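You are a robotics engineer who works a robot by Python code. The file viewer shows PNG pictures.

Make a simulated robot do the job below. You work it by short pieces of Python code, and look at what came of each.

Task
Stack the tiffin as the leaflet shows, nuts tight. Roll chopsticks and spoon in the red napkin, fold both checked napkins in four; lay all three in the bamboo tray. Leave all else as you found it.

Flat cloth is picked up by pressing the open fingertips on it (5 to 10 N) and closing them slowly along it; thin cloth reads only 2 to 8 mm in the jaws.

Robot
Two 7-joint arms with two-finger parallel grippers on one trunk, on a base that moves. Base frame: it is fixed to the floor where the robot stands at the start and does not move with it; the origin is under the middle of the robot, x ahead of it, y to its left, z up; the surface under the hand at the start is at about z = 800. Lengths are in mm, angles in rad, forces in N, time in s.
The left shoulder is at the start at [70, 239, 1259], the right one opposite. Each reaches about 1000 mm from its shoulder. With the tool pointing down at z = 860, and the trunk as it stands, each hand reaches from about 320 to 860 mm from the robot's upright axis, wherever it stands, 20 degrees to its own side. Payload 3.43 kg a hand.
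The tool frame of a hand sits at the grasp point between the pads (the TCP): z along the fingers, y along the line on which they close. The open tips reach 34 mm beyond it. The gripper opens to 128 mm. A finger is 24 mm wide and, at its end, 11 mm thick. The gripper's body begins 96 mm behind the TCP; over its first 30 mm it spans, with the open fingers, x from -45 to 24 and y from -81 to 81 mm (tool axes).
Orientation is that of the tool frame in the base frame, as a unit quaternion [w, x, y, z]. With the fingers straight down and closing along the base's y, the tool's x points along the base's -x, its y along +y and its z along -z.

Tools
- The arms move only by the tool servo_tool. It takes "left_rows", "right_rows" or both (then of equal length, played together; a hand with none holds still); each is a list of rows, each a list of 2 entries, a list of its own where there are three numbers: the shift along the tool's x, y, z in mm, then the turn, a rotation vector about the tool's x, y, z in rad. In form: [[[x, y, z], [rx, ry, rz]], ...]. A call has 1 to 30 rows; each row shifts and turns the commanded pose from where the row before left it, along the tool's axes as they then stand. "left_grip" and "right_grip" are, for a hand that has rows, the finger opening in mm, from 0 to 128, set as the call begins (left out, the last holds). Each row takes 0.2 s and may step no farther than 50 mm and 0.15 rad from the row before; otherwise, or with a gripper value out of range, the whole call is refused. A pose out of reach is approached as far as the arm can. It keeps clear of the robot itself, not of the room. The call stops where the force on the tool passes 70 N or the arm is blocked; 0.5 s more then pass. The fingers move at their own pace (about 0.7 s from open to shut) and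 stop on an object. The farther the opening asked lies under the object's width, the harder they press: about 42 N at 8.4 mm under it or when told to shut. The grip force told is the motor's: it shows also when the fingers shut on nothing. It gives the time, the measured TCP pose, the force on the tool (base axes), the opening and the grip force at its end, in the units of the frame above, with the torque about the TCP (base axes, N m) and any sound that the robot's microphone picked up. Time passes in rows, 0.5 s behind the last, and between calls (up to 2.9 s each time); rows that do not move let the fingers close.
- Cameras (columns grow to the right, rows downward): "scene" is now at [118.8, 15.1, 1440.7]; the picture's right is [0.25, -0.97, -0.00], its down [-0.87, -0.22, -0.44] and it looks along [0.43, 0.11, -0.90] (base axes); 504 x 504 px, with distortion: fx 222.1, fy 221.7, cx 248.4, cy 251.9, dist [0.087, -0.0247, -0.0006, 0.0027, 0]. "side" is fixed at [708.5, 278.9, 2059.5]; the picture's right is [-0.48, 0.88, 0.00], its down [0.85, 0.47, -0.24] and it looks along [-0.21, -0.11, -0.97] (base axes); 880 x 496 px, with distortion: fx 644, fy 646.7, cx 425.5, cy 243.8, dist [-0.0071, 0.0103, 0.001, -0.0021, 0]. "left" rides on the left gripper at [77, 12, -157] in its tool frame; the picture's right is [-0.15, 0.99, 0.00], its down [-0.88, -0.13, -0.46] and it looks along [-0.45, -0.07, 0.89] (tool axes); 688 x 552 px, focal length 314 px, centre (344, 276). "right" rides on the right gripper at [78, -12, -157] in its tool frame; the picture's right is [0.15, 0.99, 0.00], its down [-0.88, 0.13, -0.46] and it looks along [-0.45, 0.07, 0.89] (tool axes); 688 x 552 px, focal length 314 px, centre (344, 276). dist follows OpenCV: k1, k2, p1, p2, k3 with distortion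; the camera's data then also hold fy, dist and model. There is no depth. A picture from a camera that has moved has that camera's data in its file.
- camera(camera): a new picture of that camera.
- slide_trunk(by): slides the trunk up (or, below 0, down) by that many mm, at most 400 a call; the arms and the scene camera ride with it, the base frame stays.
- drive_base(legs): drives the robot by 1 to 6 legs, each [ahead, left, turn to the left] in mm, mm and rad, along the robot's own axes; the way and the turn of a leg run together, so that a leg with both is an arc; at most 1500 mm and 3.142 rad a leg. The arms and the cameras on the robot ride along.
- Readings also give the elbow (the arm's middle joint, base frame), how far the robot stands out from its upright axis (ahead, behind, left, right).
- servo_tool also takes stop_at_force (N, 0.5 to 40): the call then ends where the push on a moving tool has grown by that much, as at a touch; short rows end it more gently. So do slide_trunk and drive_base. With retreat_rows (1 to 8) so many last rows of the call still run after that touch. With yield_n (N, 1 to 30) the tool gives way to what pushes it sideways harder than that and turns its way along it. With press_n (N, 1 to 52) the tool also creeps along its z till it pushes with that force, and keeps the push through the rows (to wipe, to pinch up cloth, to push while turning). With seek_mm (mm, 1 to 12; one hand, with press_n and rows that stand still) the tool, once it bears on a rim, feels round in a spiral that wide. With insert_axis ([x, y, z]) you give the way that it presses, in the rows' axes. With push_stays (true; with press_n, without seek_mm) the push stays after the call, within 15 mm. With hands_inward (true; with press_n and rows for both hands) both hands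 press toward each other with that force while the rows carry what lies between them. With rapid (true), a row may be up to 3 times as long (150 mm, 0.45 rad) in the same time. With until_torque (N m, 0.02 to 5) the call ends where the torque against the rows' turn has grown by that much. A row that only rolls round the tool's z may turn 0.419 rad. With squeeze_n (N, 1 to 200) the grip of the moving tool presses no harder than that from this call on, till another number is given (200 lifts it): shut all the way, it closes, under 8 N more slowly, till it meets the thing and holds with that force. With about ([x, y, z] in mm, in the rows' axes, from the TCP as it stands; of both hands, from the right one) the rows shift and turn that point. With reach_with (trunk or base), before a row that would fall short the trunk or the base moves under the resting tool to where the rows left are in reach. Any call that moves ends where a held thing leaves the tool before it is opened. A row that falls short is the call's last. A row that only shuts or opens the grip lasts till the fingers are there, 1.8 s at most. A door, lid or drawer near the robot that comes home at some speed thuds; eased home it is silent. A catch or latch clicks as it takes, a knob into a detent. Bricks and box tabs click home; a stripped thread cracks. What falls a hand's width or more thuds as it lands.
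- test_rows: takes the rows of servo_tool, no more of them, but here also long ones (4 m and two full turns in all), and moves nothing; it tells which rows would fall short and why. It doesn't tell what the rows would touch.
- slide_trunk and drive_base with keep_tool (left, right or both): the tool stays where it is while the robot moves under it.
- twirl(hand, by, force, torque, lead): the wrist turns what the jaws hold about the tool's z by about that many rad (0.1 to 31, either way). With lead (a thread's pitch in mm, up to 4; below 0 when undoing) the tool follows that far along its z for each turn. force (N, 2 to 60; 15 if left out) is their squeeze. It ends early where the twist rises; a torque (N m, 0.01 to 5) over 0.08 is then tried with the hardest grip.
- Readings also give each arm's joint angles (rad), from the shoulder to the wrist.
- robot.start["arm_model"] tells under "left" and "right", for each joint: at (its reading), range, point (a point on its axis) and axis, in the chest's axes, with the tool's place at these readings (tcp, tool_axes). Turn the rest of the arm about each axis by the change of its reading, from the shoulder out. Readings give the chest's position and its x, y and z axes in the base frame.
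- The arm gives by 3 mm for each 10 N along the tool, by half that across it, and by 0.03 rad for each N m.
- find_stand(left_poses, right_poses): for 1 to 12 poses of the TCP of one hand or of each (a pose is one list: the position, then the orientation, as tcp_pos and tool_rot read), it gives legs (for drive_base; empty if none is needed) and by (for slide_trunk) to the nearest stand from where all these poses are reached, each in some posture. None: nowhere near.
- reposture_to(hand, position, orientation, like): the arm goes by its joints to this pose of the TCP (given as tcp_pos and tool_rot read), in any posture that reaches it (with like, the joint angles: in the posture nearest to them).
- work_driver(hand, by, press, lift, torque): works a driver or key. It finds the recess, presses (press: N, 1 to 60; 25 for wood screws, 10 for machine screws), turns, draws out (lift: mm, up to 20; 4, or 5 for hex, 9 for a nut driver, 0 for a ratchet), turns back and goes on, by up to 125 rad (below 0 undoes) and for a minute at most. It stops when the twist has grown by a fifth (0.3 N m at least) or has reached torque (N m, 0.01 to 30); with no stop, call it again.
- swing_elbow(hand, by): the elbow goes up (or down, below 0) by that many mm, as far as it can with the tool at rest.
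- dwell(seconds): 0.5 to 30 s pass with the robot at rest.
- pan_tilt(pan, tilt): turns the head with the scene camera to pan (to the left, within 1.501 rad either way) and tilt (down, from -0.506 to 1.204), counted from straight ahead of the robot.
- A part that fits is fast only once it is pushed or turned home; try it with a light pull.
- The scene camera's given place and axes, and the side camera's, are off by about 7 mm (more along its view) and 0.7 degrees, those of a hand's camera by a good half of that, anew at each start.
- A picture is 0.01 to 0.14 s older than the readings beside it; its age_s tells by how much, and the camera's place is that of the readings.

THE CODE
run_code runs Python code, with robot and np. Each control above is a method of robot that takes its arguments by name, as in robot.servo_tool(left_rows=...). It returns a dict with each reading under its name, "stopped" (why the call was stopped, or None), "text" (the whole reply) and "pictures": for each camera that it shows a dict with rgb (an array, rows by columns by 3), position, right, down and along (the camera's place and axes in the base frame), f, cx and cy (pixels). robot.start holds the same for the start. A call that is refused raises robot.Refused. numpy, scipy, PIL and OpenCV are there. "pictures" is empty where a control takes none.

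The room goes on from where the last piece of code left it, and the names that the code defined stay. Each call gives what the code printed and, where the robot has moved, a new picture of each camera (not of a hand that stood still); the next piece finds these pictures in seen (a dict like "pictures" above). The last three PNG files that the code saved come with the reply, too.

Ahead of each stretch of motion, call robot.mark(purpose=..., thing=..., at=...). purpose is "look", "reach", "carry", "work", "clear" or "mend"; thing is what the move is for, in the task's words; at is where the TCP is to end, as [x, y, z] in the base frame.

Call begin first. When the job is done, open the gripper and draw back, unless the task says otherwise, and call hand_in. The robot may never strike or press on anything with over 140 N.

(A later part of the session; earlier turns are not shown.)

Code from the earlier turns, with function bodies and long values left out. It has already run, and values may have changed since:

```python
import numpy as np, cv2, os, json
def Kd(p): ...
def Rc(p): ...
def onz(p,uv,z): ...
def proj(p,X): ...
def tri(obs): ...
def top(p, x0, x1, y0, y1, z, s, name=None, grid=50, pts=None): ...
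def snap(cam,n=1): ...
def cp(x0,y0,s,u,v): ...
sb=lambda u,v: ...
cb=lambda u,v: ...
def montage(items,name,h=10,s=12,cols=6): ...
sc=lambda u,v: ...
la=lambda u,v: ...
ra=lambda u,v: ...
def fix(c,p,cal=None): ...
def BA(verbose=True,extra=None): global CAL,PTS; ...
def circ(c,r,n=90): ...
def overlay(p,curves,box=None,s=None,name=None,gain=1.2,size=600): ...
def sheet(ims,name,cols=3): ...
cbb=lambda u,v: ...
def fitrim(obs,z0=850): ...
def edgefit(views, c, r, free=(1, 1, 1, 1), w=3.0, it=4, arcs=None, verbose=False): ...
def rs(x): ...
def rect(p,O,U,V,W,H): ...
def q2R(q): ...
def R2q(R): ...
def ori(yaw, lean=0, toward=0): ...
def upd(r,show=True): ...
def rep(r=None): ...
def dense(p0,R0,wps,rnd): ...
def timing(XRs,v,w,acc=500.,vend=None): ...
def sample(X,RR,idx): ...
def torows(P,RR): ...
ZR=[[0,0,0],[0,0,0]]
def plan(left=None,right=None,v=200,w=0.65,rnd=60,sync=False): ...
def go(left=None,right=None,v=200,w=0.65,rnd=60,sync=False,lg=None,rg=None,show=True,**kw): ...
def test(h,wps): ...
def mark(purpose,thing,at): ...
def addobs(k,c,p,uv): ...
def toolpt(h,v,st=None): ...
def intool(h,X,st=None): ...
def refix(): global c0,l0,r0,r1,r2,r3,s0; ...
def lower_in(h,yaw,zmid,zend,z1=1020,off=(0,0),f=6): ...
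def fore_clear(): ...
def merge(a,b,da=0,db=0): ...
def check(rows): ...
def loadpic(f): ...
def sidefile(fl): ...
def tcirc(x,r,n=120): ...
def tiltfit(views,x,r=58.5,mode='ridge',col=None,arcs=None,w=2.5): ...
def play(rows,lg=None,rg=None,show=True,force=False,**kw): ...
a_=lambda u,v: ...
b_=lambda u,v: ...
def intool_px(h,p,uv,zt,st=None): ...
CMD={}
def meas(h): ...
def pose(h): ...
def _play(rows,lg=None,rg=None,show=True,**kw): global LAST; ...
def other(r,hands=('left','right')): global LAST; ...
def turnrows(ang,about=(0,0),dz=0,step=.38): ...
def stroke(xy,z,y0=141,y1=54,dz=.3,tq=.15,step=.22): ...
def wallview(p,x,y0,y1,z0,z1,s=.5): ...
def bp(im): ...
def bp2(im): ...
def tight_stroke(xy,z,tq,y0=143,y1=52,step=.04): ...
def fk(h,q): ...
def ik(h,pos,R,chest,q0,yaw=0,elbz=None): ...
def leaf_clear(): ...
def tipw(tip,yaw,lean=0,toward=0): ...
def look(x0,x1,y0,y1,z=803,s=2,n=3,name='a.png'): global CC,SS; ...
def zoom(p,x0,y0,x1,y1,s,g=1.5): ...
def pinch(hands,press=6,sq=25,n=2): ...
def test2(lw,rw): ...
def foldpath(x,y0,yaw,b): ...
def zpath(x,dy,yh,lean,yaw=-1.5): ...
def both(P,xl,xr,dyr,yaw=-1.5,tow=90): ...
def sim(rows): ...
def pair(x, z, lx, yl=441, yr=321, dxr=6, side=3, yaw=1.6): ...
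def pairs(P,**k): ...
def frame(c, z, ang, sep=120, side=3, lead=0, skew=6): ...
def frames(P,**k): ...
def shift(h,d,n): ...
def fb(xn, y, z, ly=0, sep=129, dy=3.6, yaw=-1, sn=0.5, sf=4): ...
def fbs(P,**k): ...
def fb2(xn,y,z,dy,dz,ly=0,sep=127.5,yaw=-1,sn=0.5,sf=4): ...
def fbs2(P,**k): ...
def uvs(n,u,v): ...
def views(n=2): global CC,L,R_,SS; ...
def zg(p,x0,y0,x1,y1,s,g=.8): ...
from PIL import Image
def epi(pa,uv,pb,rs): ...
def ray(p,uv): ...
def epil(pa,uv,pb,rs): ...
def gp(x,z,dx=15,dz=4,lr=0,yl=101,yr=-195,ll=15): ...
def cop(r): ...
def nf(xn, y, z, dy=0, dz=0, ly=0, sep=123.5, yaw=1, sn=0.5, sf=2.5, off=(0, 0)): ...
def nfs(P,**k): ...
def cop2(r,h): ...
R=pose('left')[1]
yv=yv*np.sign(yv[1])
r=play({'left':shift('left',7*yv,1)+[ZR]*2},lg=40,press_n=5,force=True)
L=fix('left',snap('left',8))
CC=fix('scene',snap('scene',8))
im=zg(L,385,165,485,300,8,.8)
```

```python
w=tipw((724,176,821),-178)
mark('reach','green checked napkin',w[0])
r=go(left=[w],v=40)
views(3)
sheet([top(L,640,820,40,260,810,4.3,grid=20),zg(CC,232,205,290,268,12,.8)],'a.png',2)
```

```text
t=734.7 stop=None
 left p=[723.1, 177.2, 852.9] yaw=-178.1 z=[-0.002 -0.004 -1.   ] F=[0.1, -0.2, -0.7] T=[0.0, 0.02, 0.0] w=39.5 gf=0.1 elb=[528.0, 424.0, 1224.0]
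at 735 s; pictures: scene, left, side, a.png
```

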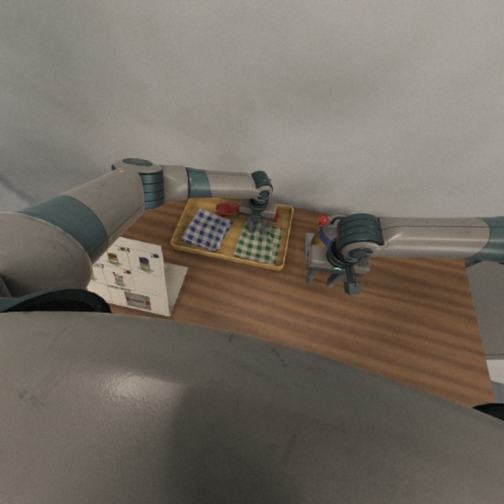

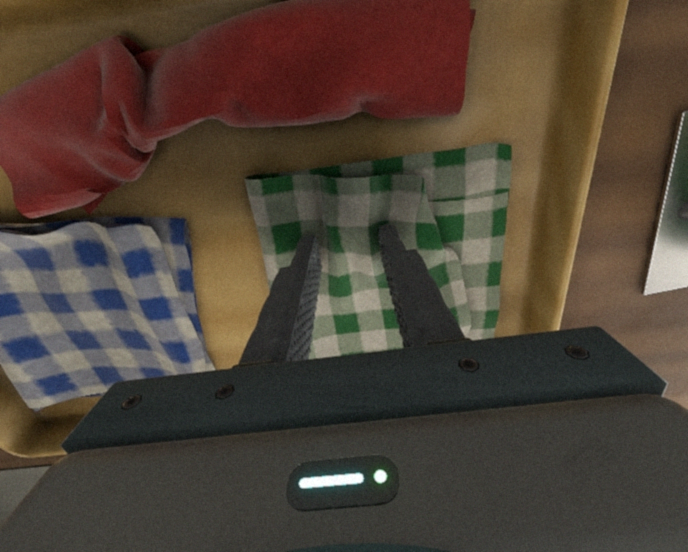

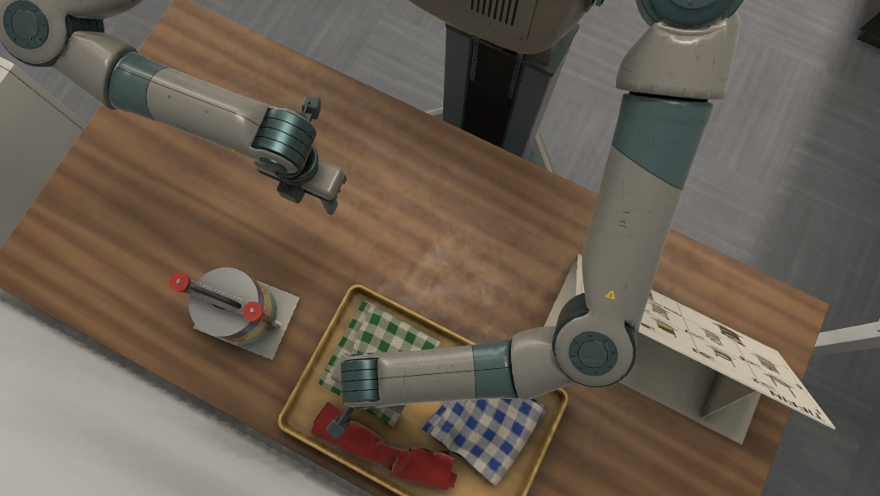

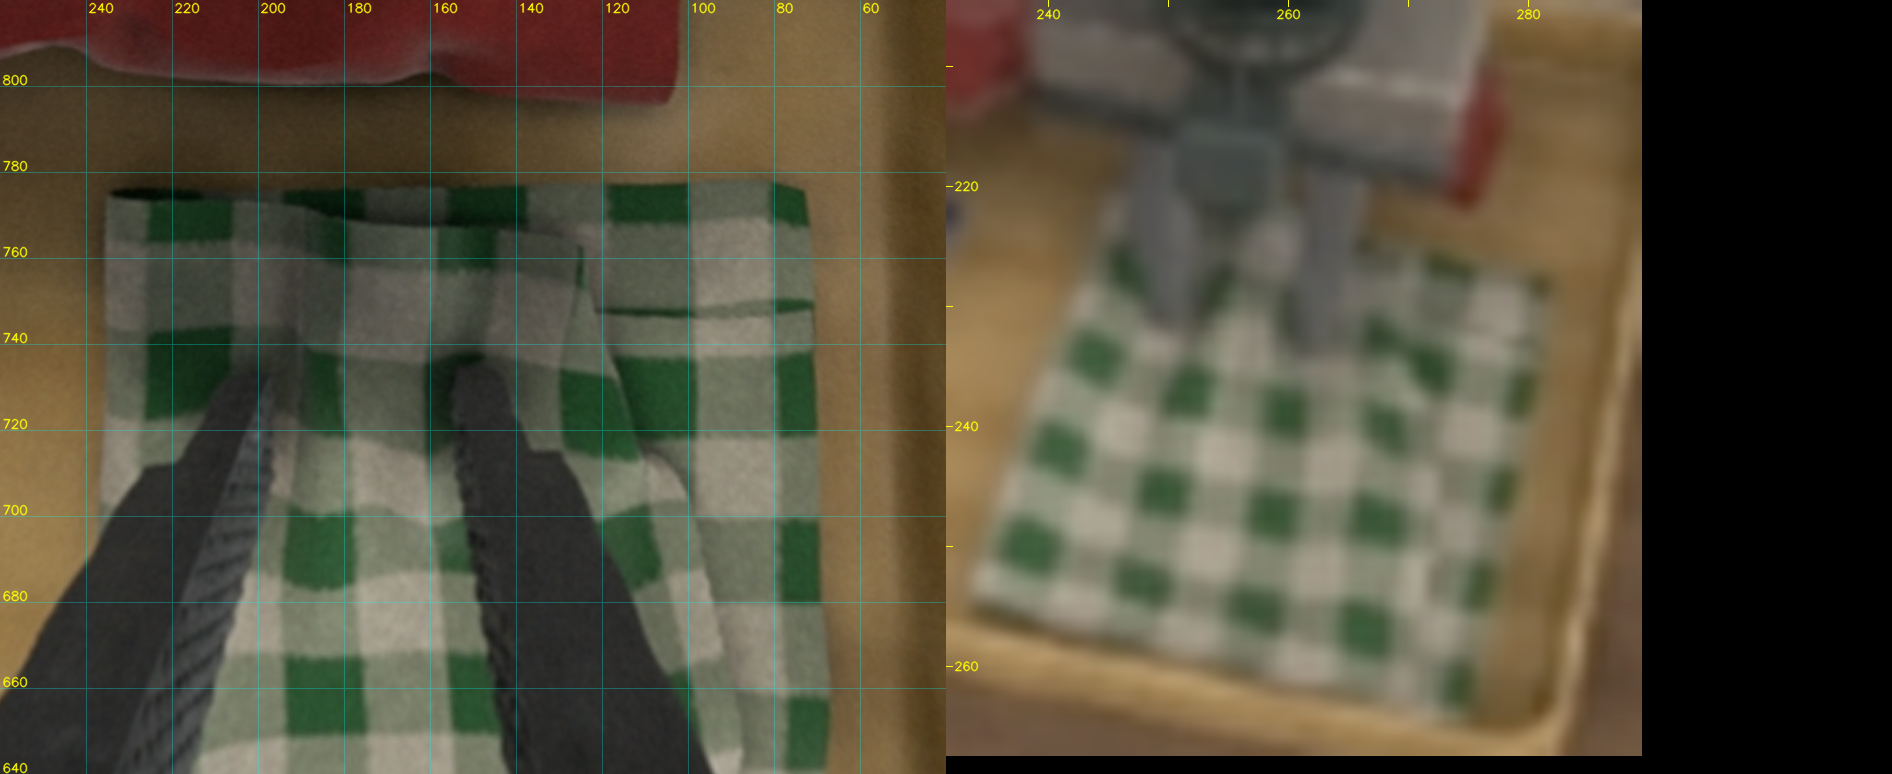

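```python
w=tipw((724,172,814.5),-178)
mark('reach','green checked napkin',w[0])
r=go(left=[w],v=40,show=False)
r=play({'left':[ZR]*2},lg=0,squeeze_n=7,force=True)
print(toolpt('left',[0,0,34]))
views(3)
sheet([top(L,640,820,40,260,810,4.3,grid=20),zg(CC,232,205,290,268,12,.8)],'a.png',2)
```

```text
t=738.4 stop=None
 left p=[723.8, 172.5, 847.3] yaw=-177.6 z=[-0.004  0.002 -1.   ] F=[-0.4, 0.2, -0.1] T=[-0.07, -0.11, 0.02] w=10.2 gf=8.6 elb=[529.0, 417.0, 1220.0]
[723.66263327 172.56511496 813.30033985]
at 738 s; pictures: scene, left, side, a.png
```

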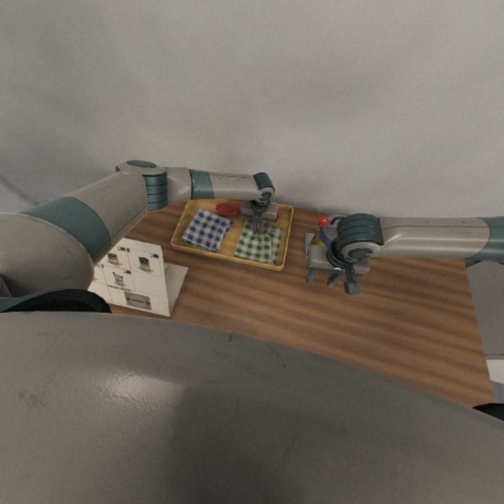

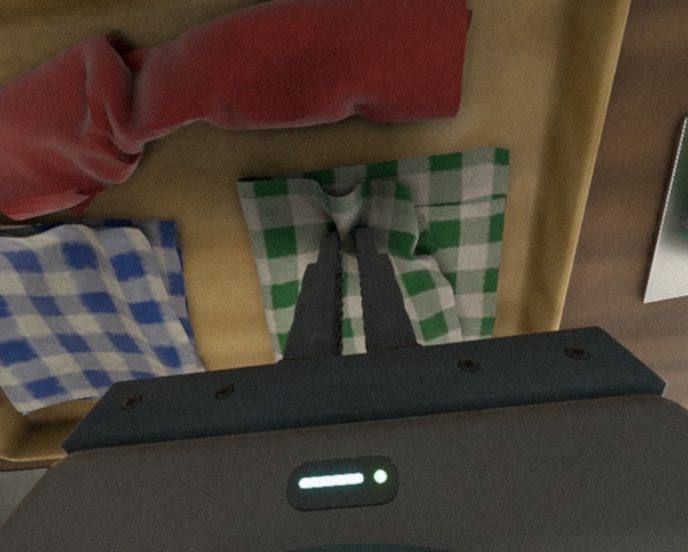

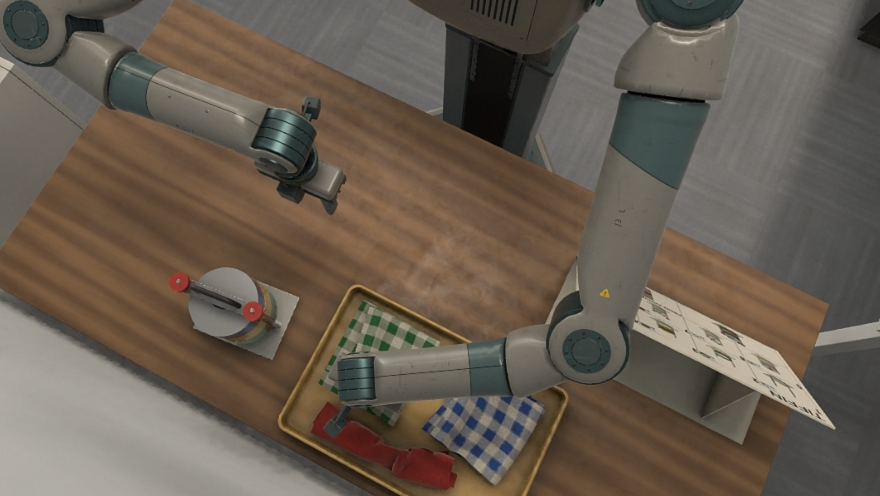

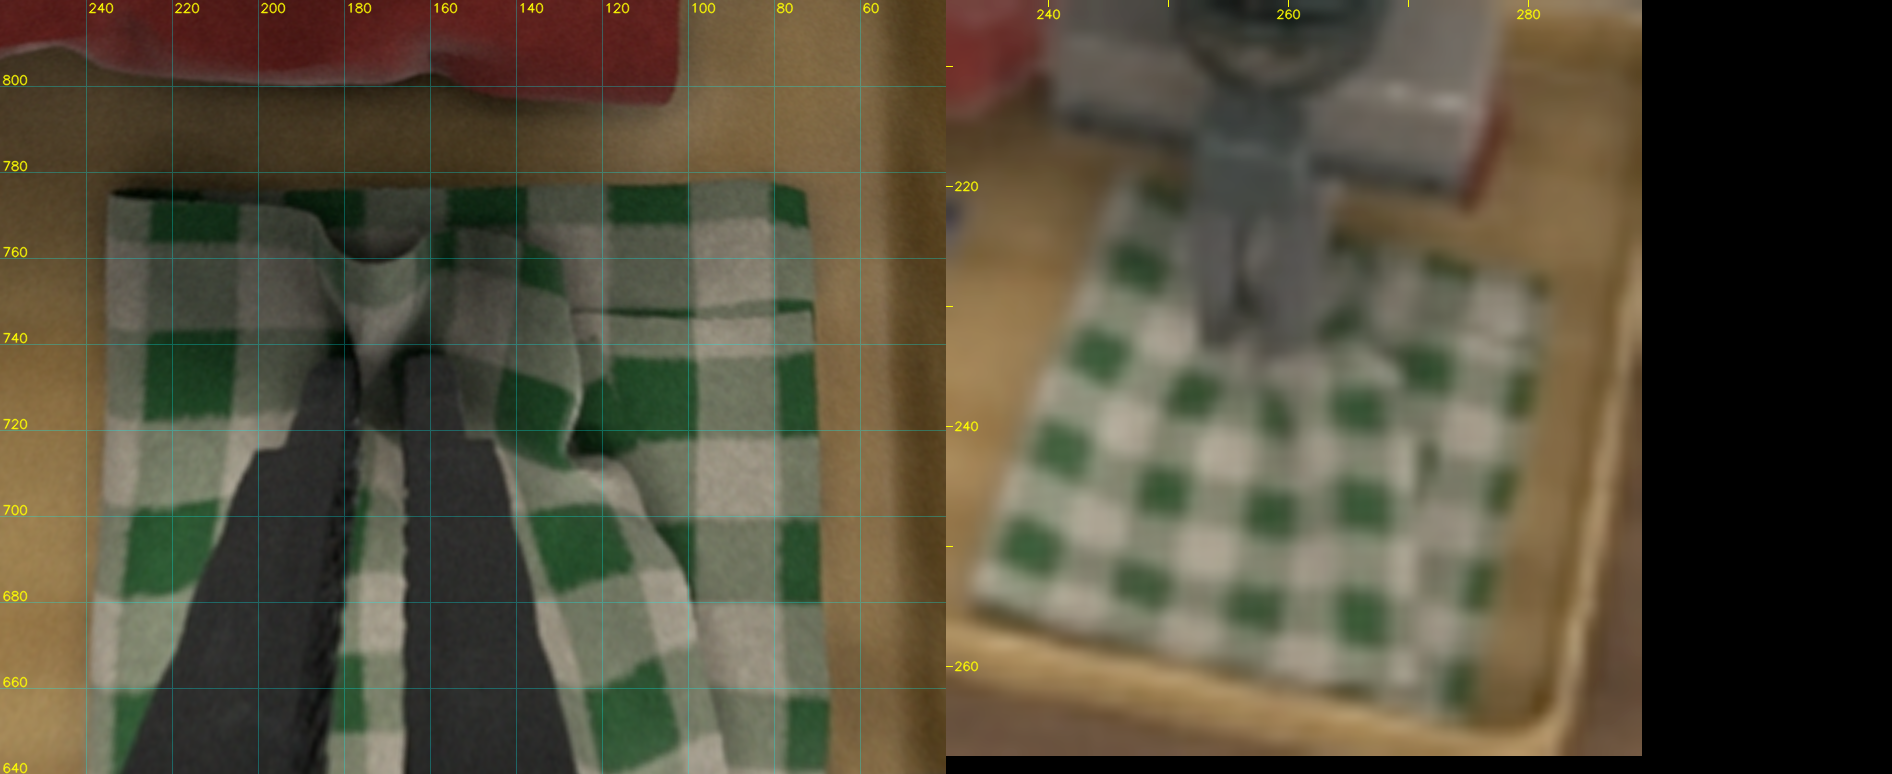

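```python
r=play({'left':[ZR]},lg=0,squeeze_n=20,force=True)
w=tipw((726,179,846),-178)
mark('work','green checked napkin',w[0])
r=go(left=[w],v=45)
print(toolpt('left',[0,0,34]))
views(4)
sheet([top(L,640,820,40,260,810,4.3,grid=20),zg(CC,232,205,290,268,12,.8)],'a.png',2)
Image.fromarray(zg(L,340,130,500,320,5.5,.75)).save('b.png')
```

```text
t=739.5 stop=None
 left p=[723.8, 172.6, 847.4] yaw=-177.5 z=[ 0.  0. -1.] F=[0.2, 0.2, 0.0] T=[-0.06, 0.01, 0.0] w=2.0 gf=19.9 elb=[528.0, 418.0, 1220.0]
t=741.0 stop=None
 left p=[725.8, 179.0, 879.7] yaw=-178.1 z=[-0.002 -0.    -1.   ] F=[-0.6, -0.1, -0.7] T=[-0.01, -0.11, 0.01] w=2.0 gf=19.7 elb=[533.0, 434.0, 1236.0]
[725.73201971 178.99884434 845.70006798]
at 741 s; pictures: scene, left, side, a.png, b.png
```

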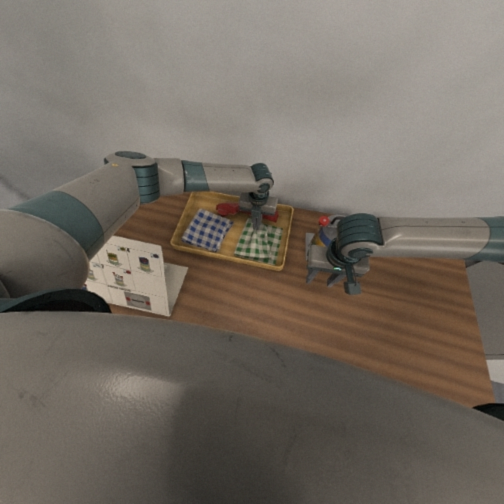

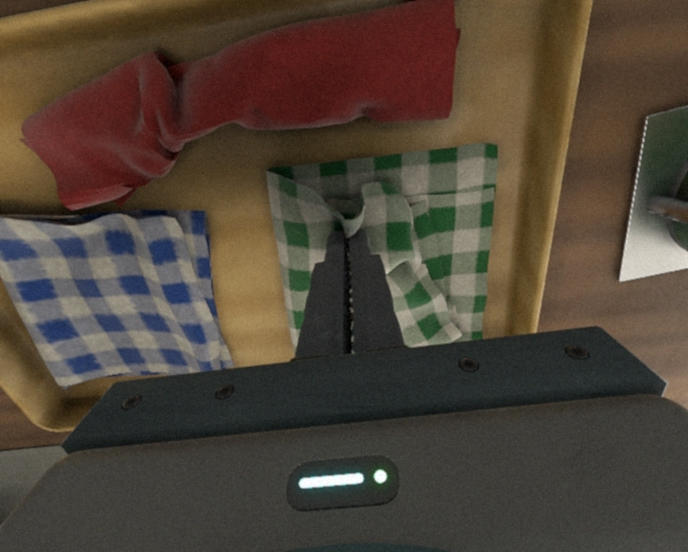

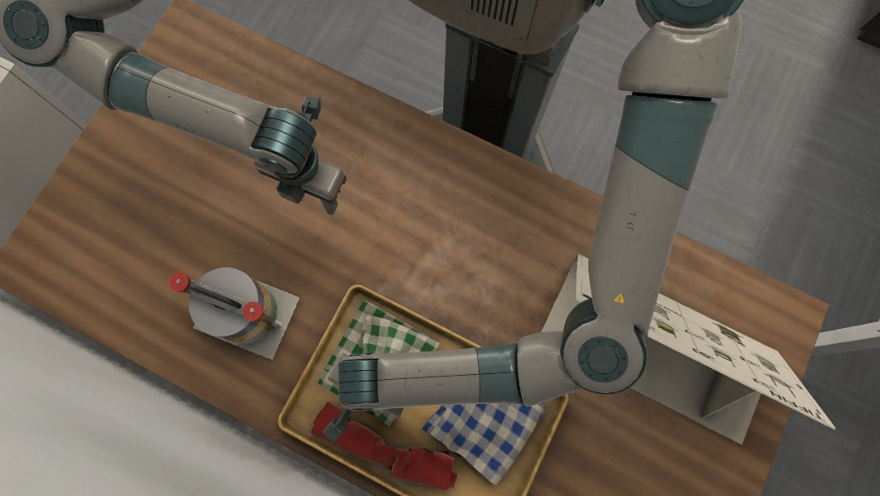

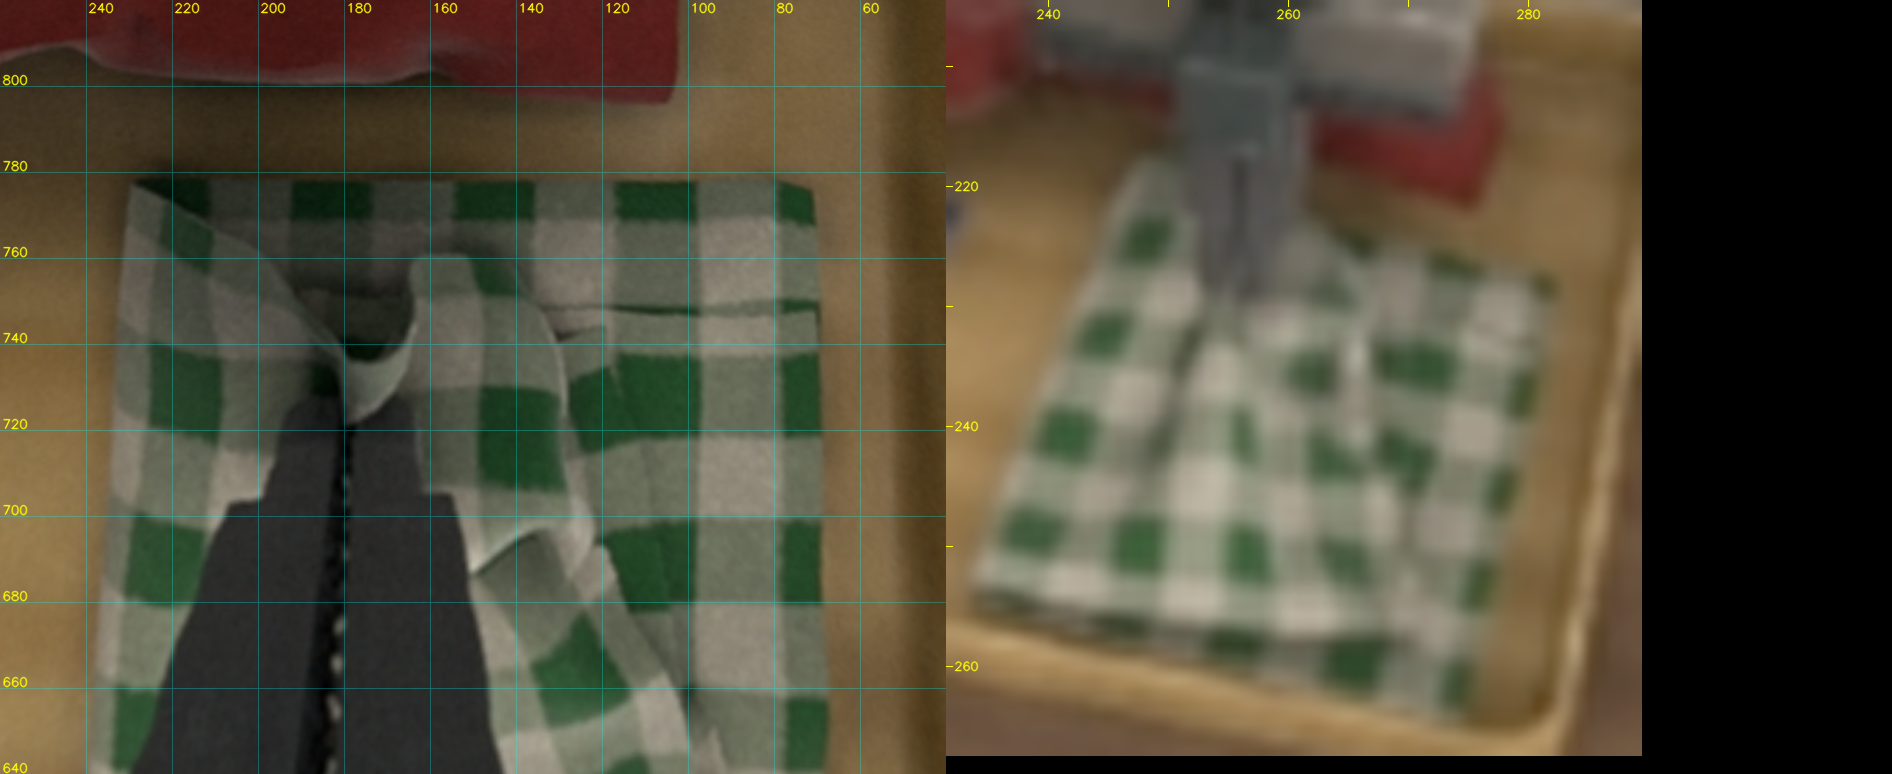

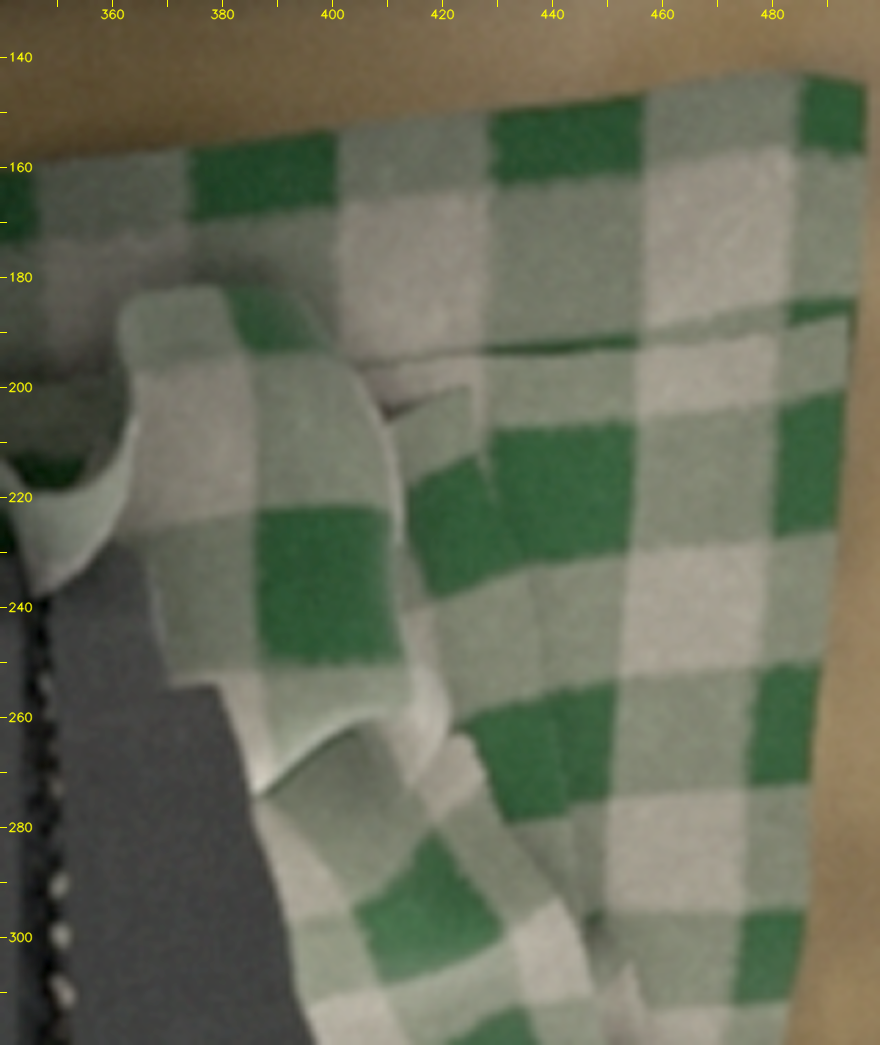

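```python
w=tipw((730,186,855),-178,26,-25)
mark('work','green checked napkin',w[0])
r=go(left=[w],v=60,w=0.5)
print(toolpt('left',[0,0,34]),leaf_clear())
views(4)
sheet([top(L,640,820,40,260,810,4.3,grid=20),zg(CC,232,205,290,268,12,.8)],'a.png',2)
Image.fromarray(zg(L,300,130,500,340,5,.75)).save('b.png')
```

```text
t=742.9 stop=None
 left p=[716.8, 193.2, 885.5] yaw=179.8 z=[ 0.397 -0.182 -0.899] F=[-0.8, 1.2, -0.4] T=[-0.2, -0.17, -0.03] w=2.0 gf=19.6 elb=[473.0, 520.0, 1212.0]
[730.30822297 187.01787867 854.91717332] (125, 147)
at 743 s; pictures: scene, left, side, a.png, b.png
```

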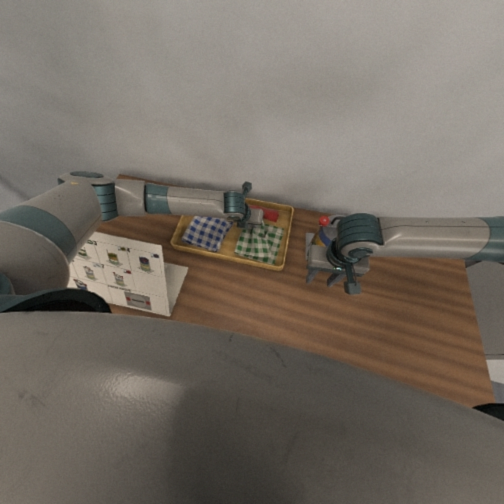

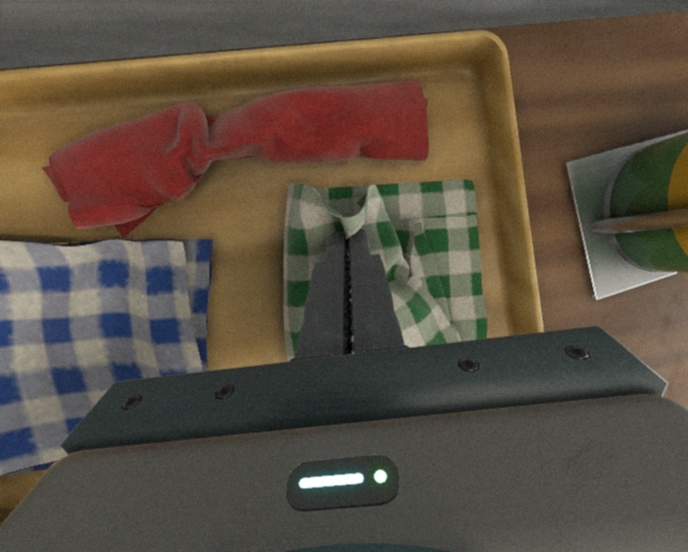

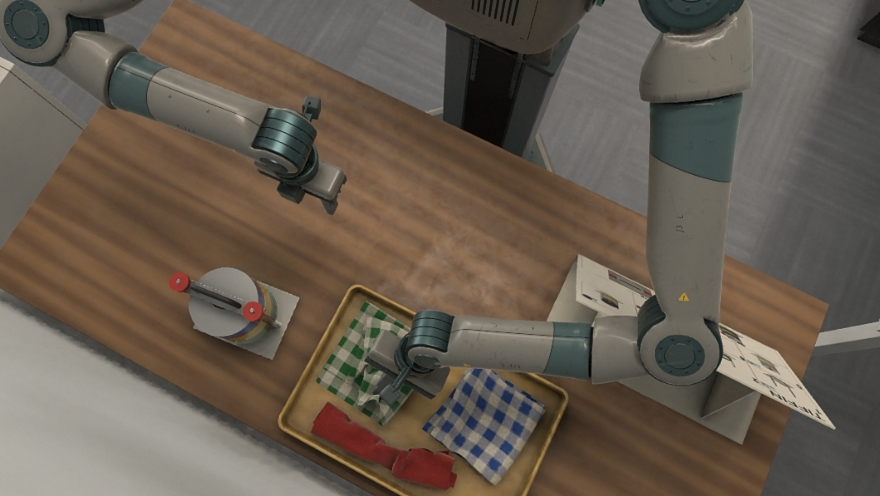

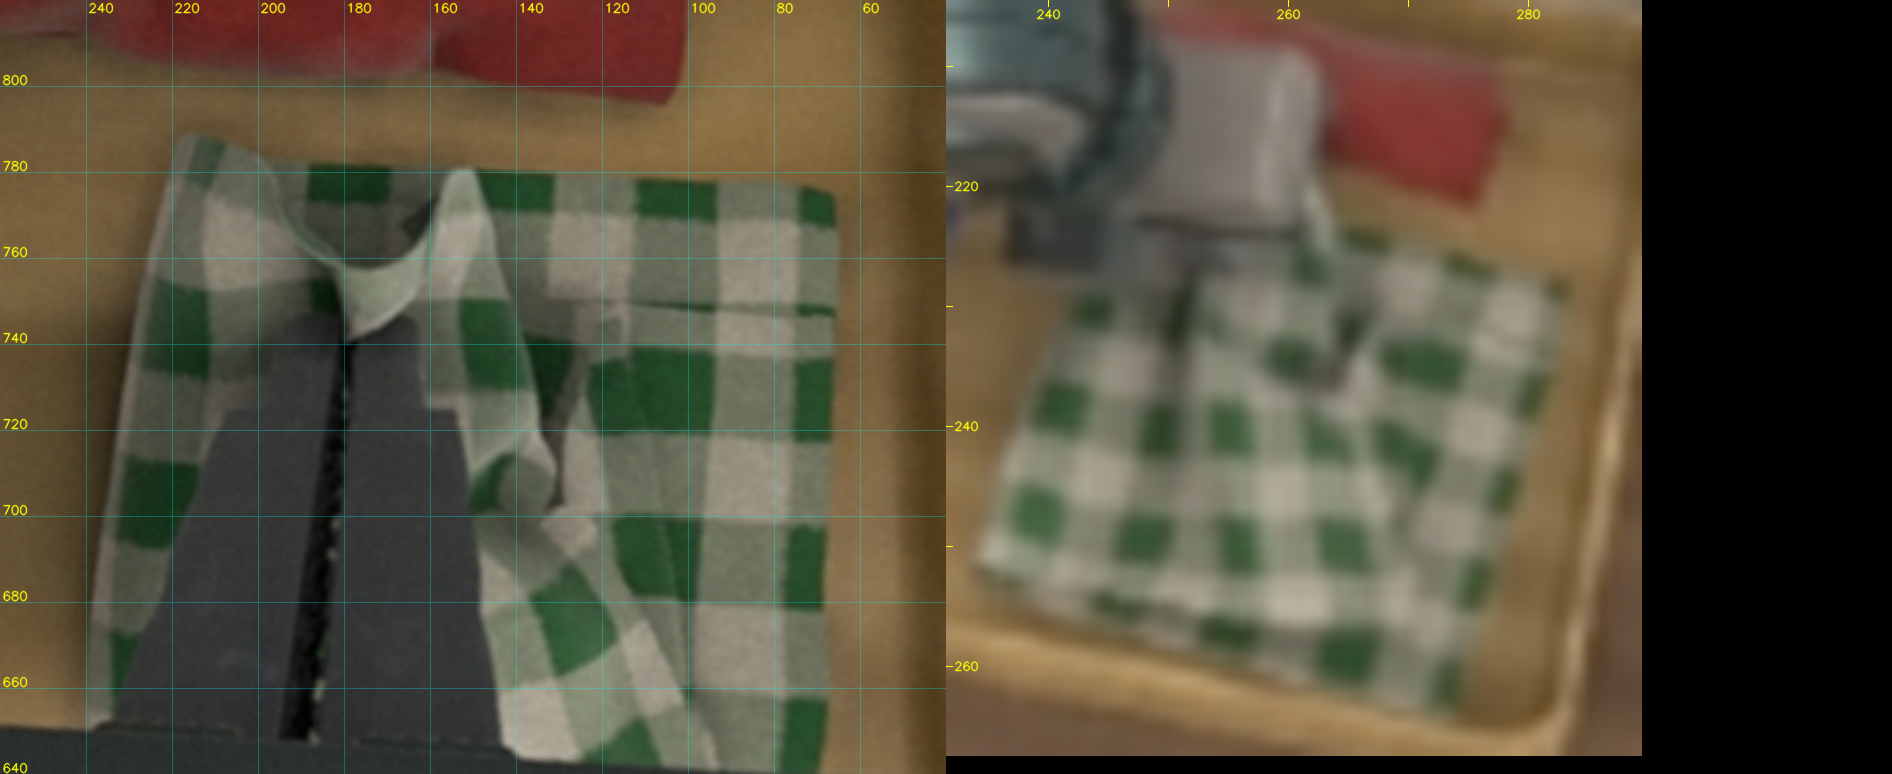

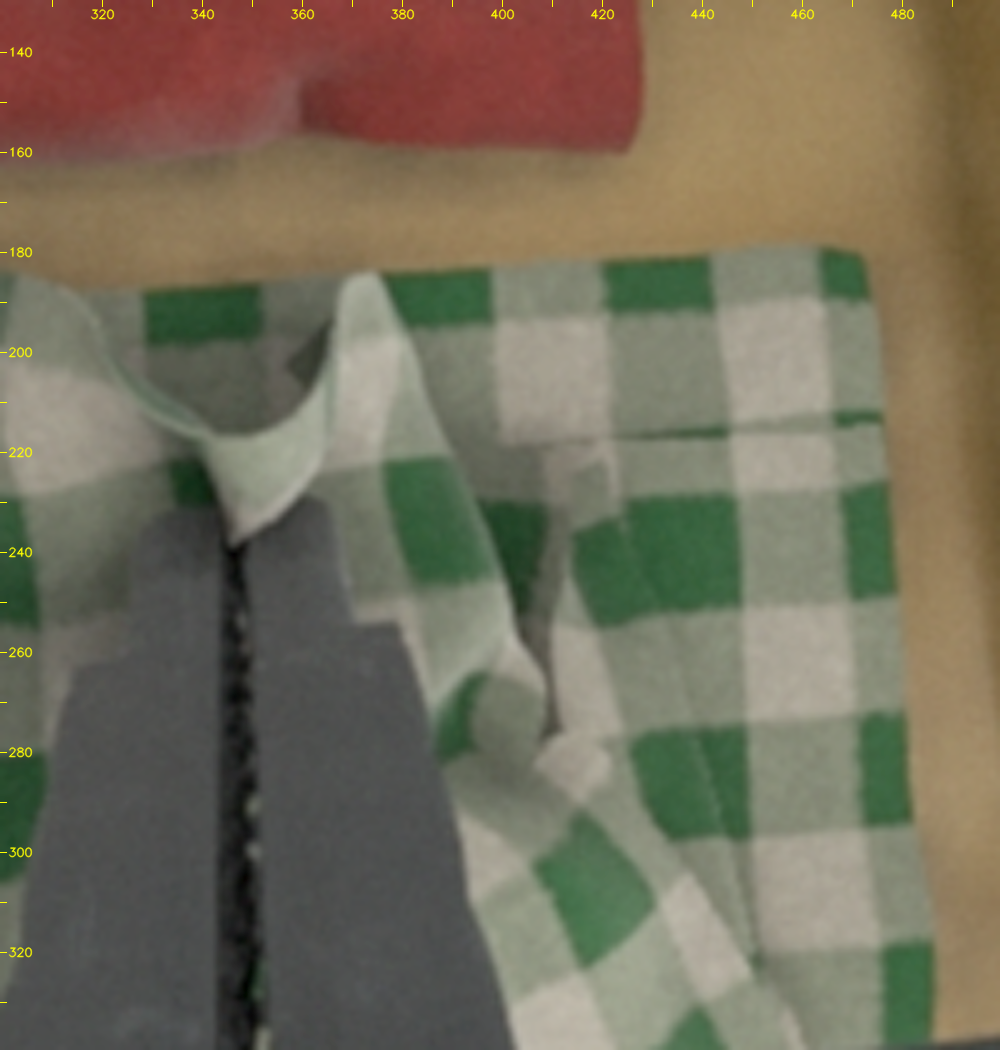

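```python
SS=fix('side',snap('side',8));L=fix('left',snap('left',8))
def enh(im,k=1.2):
    f=im.astype(np.float32);b=cv2.GaussianBlur(f,(0,0),8);return np.clip(255*(np.clip(f+k*(f-b)*0.5,0,255)/200.)**0.8,0,255).astype(np.uint8)
sheet([enh(top(SS,590,800,50,250,810,4.6,grid=20)),enh(top(L,640,790,60,200,810,6.4,grid=None))],'a.png',2)
```

```text
at 743 s; pictures: a.png
```

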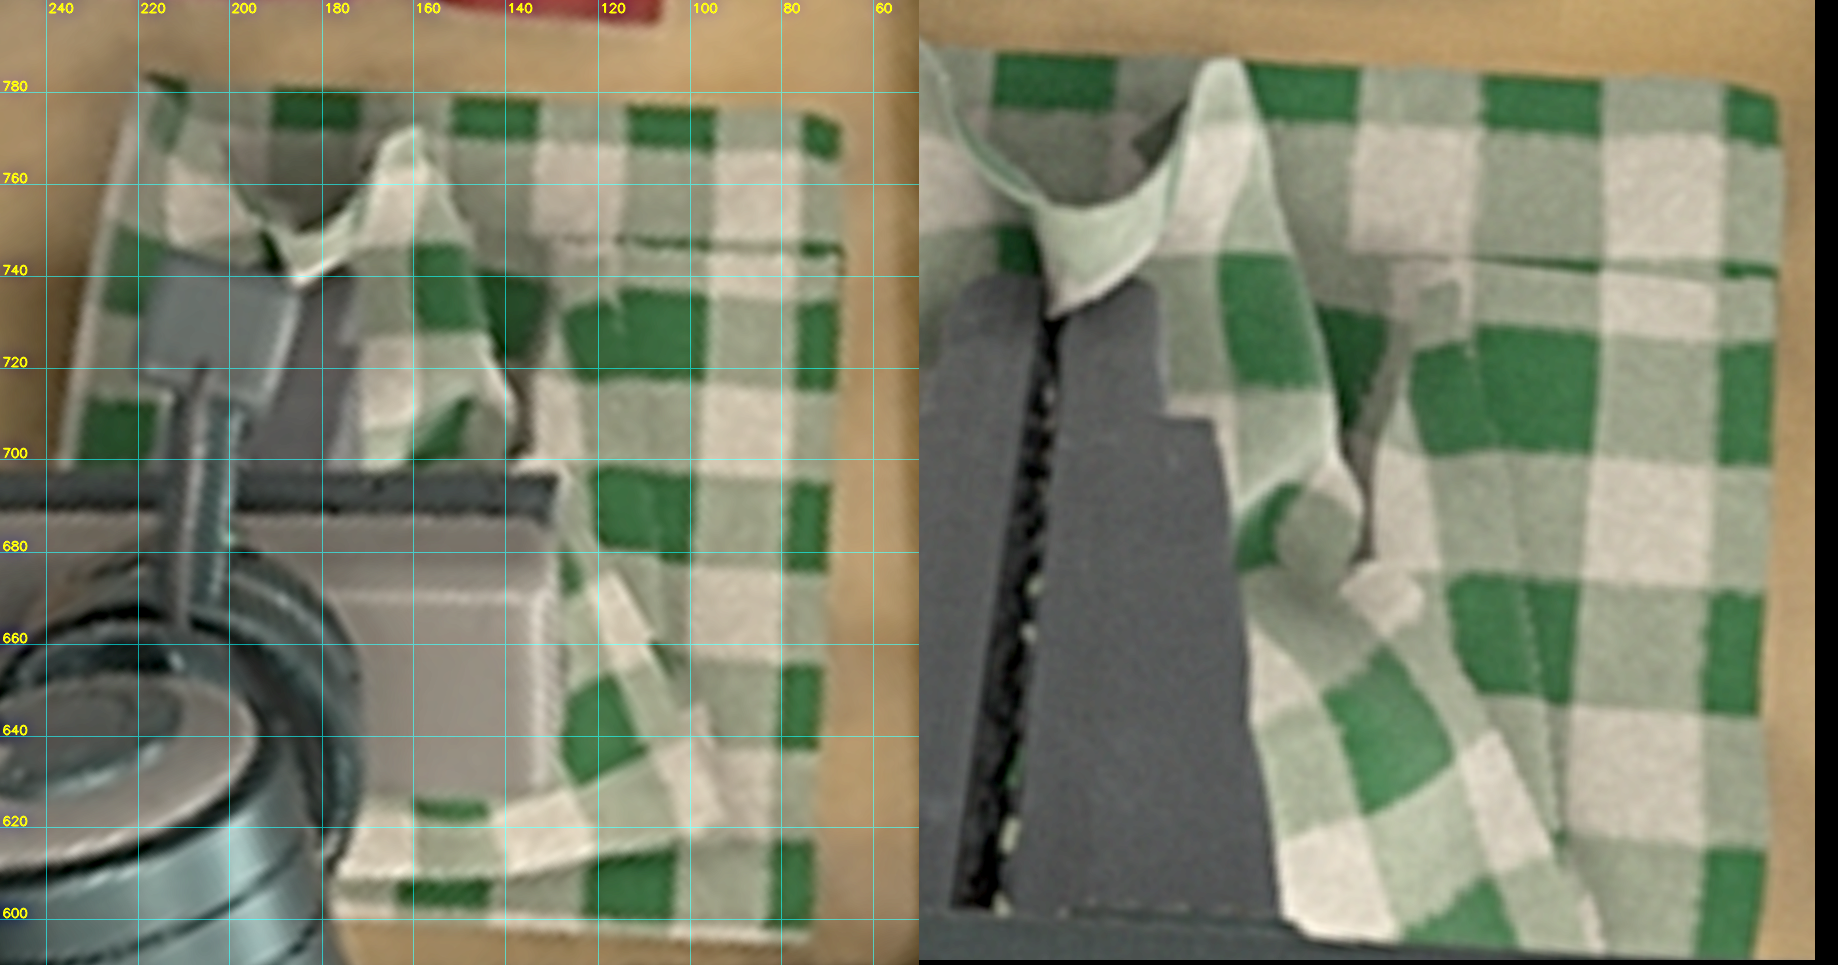

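```python
w=tipw((727,204,865),-178,20,-50)
mark('work','green checked napkin',w[0])
r=go(left=[w],v=50,w=0.4)
print(toolpt('left',[0,0,34]),leaf_clear())
views(5)
sheet([enh(top(SS,590,800,50,260,810,4.3,grid=20),.6),enh(top(L,620,800,50,260,810,4.6,grid=20),.6)],'a.png',2)
Image.fromarray(zg(CC,228,205,290,268,13,.8)).save('b.png')
```

```text
t=744.2 stop=None
 left p=[719.8, 213.3, 897.1] yaw=-179.9 z=[ 0.223 -0.264 -0.938] F=[-0.6, -0.2, -0.4] T=[0.01, -0.15, 0.06] w=2.0 gf=19.9 elb=[483.0, 535.0, 1242.0]
[727.38028637 204.31470687 865.19696306] (161, 178)
at 744 s; pictures: scene, left, side, a.png, b.png
```

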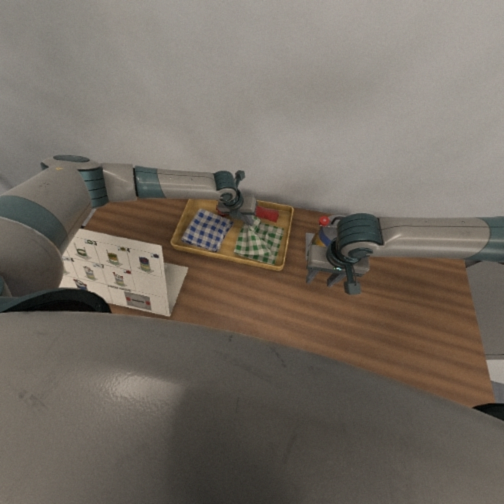

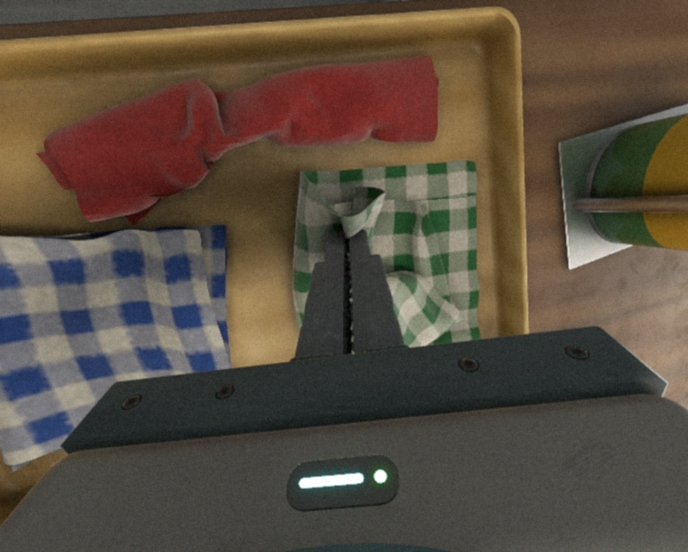

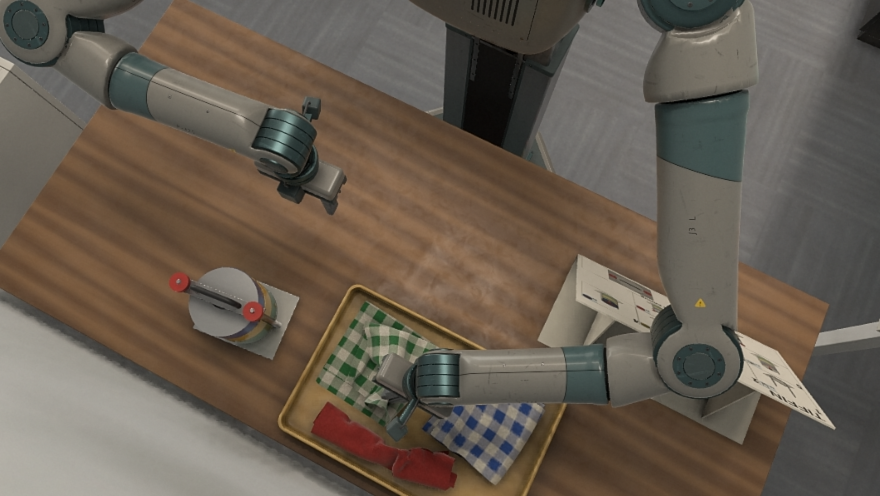

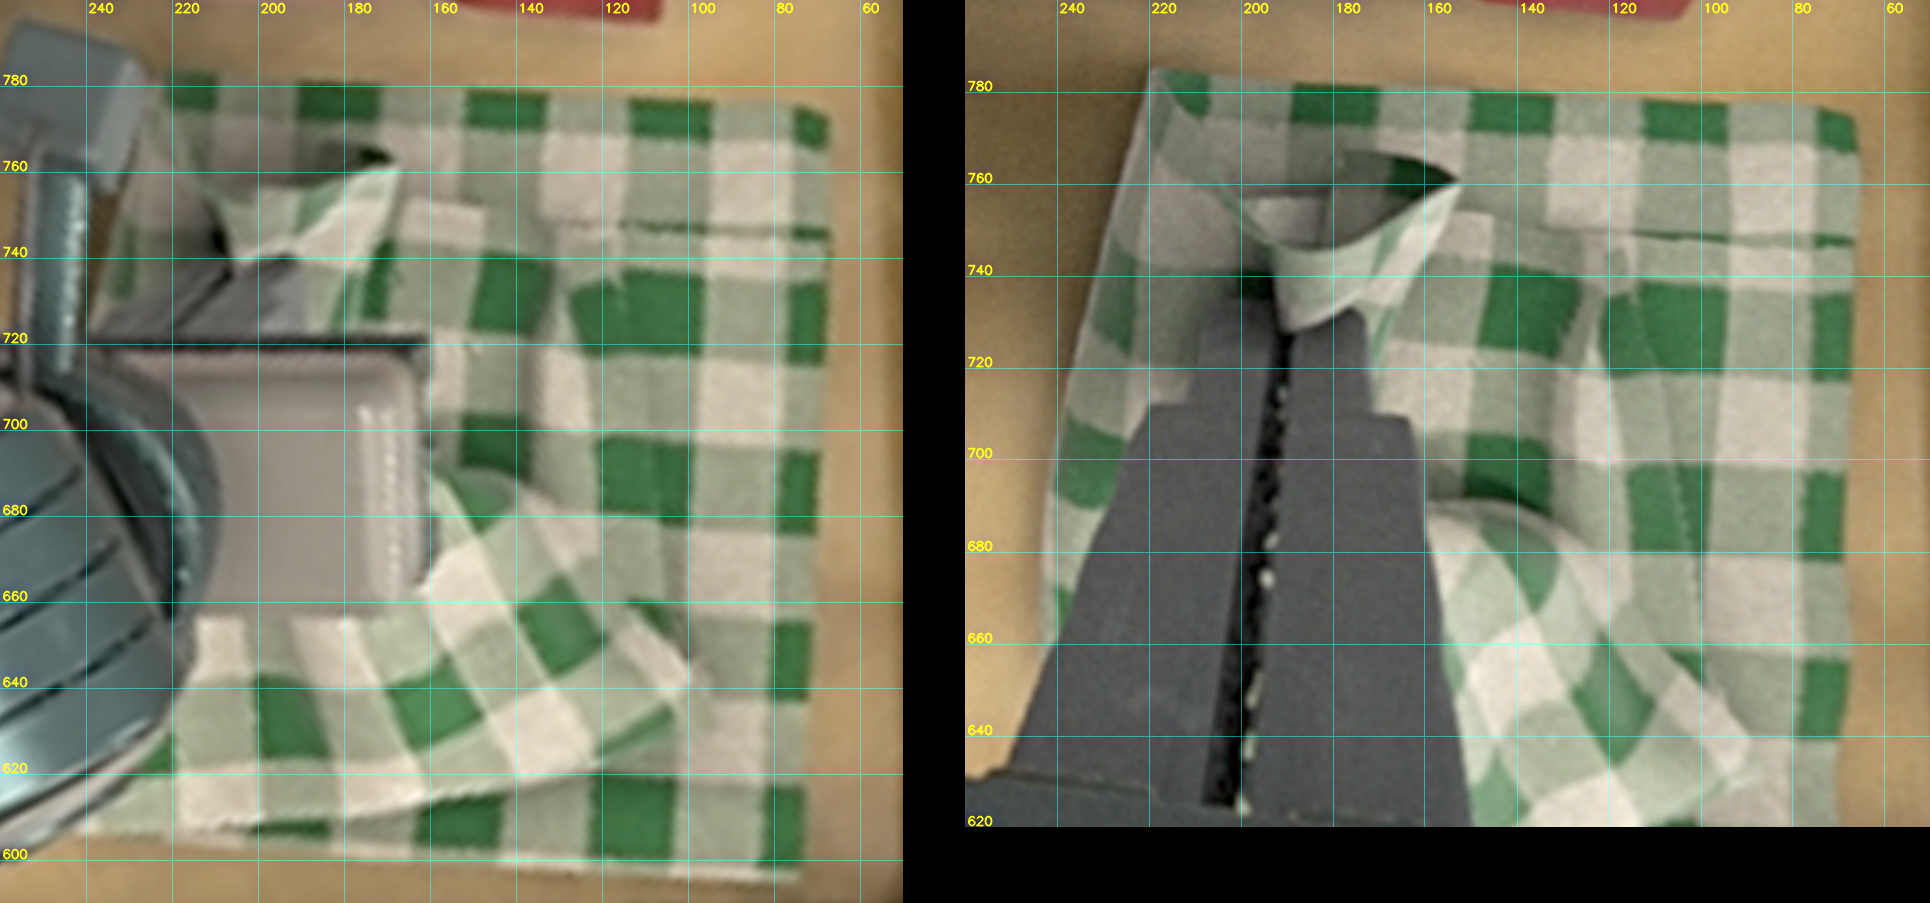

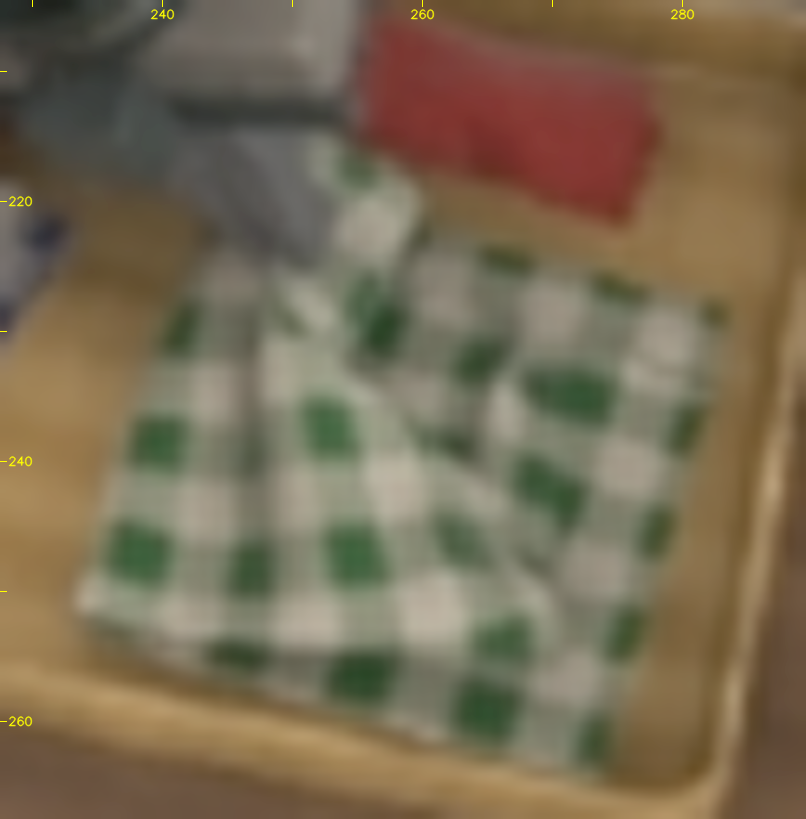

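```python
w=tipw((720,205,886),-178,16,-70)
mark('work','green checked napkin',w[0])
r=go(left=[w],v=70,w=0.4)
print(toolpt('left',[0,0,34]),leaf_clear())
views(5)
sheet([enh(top(SS,590,800,50,260,810,4.3,grid=20),.6),enh(top(L,620,800,50,260,810,4.6,grid=20),.6)],'a.png',2)
Image.fromarray(zg(CC,228,205,290,268,13,.8)).save('b.png')
```

```text
t=745.5 stop=None
 left p=[716.8, 213.4, 919.1] yaw=-178.7 z=[ 0.094 -0.26  -0.961] F=[-0.3, -0.3, -0.4] T=[0.03, -0.07, 0.02] w=2.0 gf=19.8 elb=[500.0, 530.0, 1263.0]
[719.98250757 204.56434862 886.42274628] (191, 202)
at 745 s; pictures: scene, left, side, a.png, b.png
```

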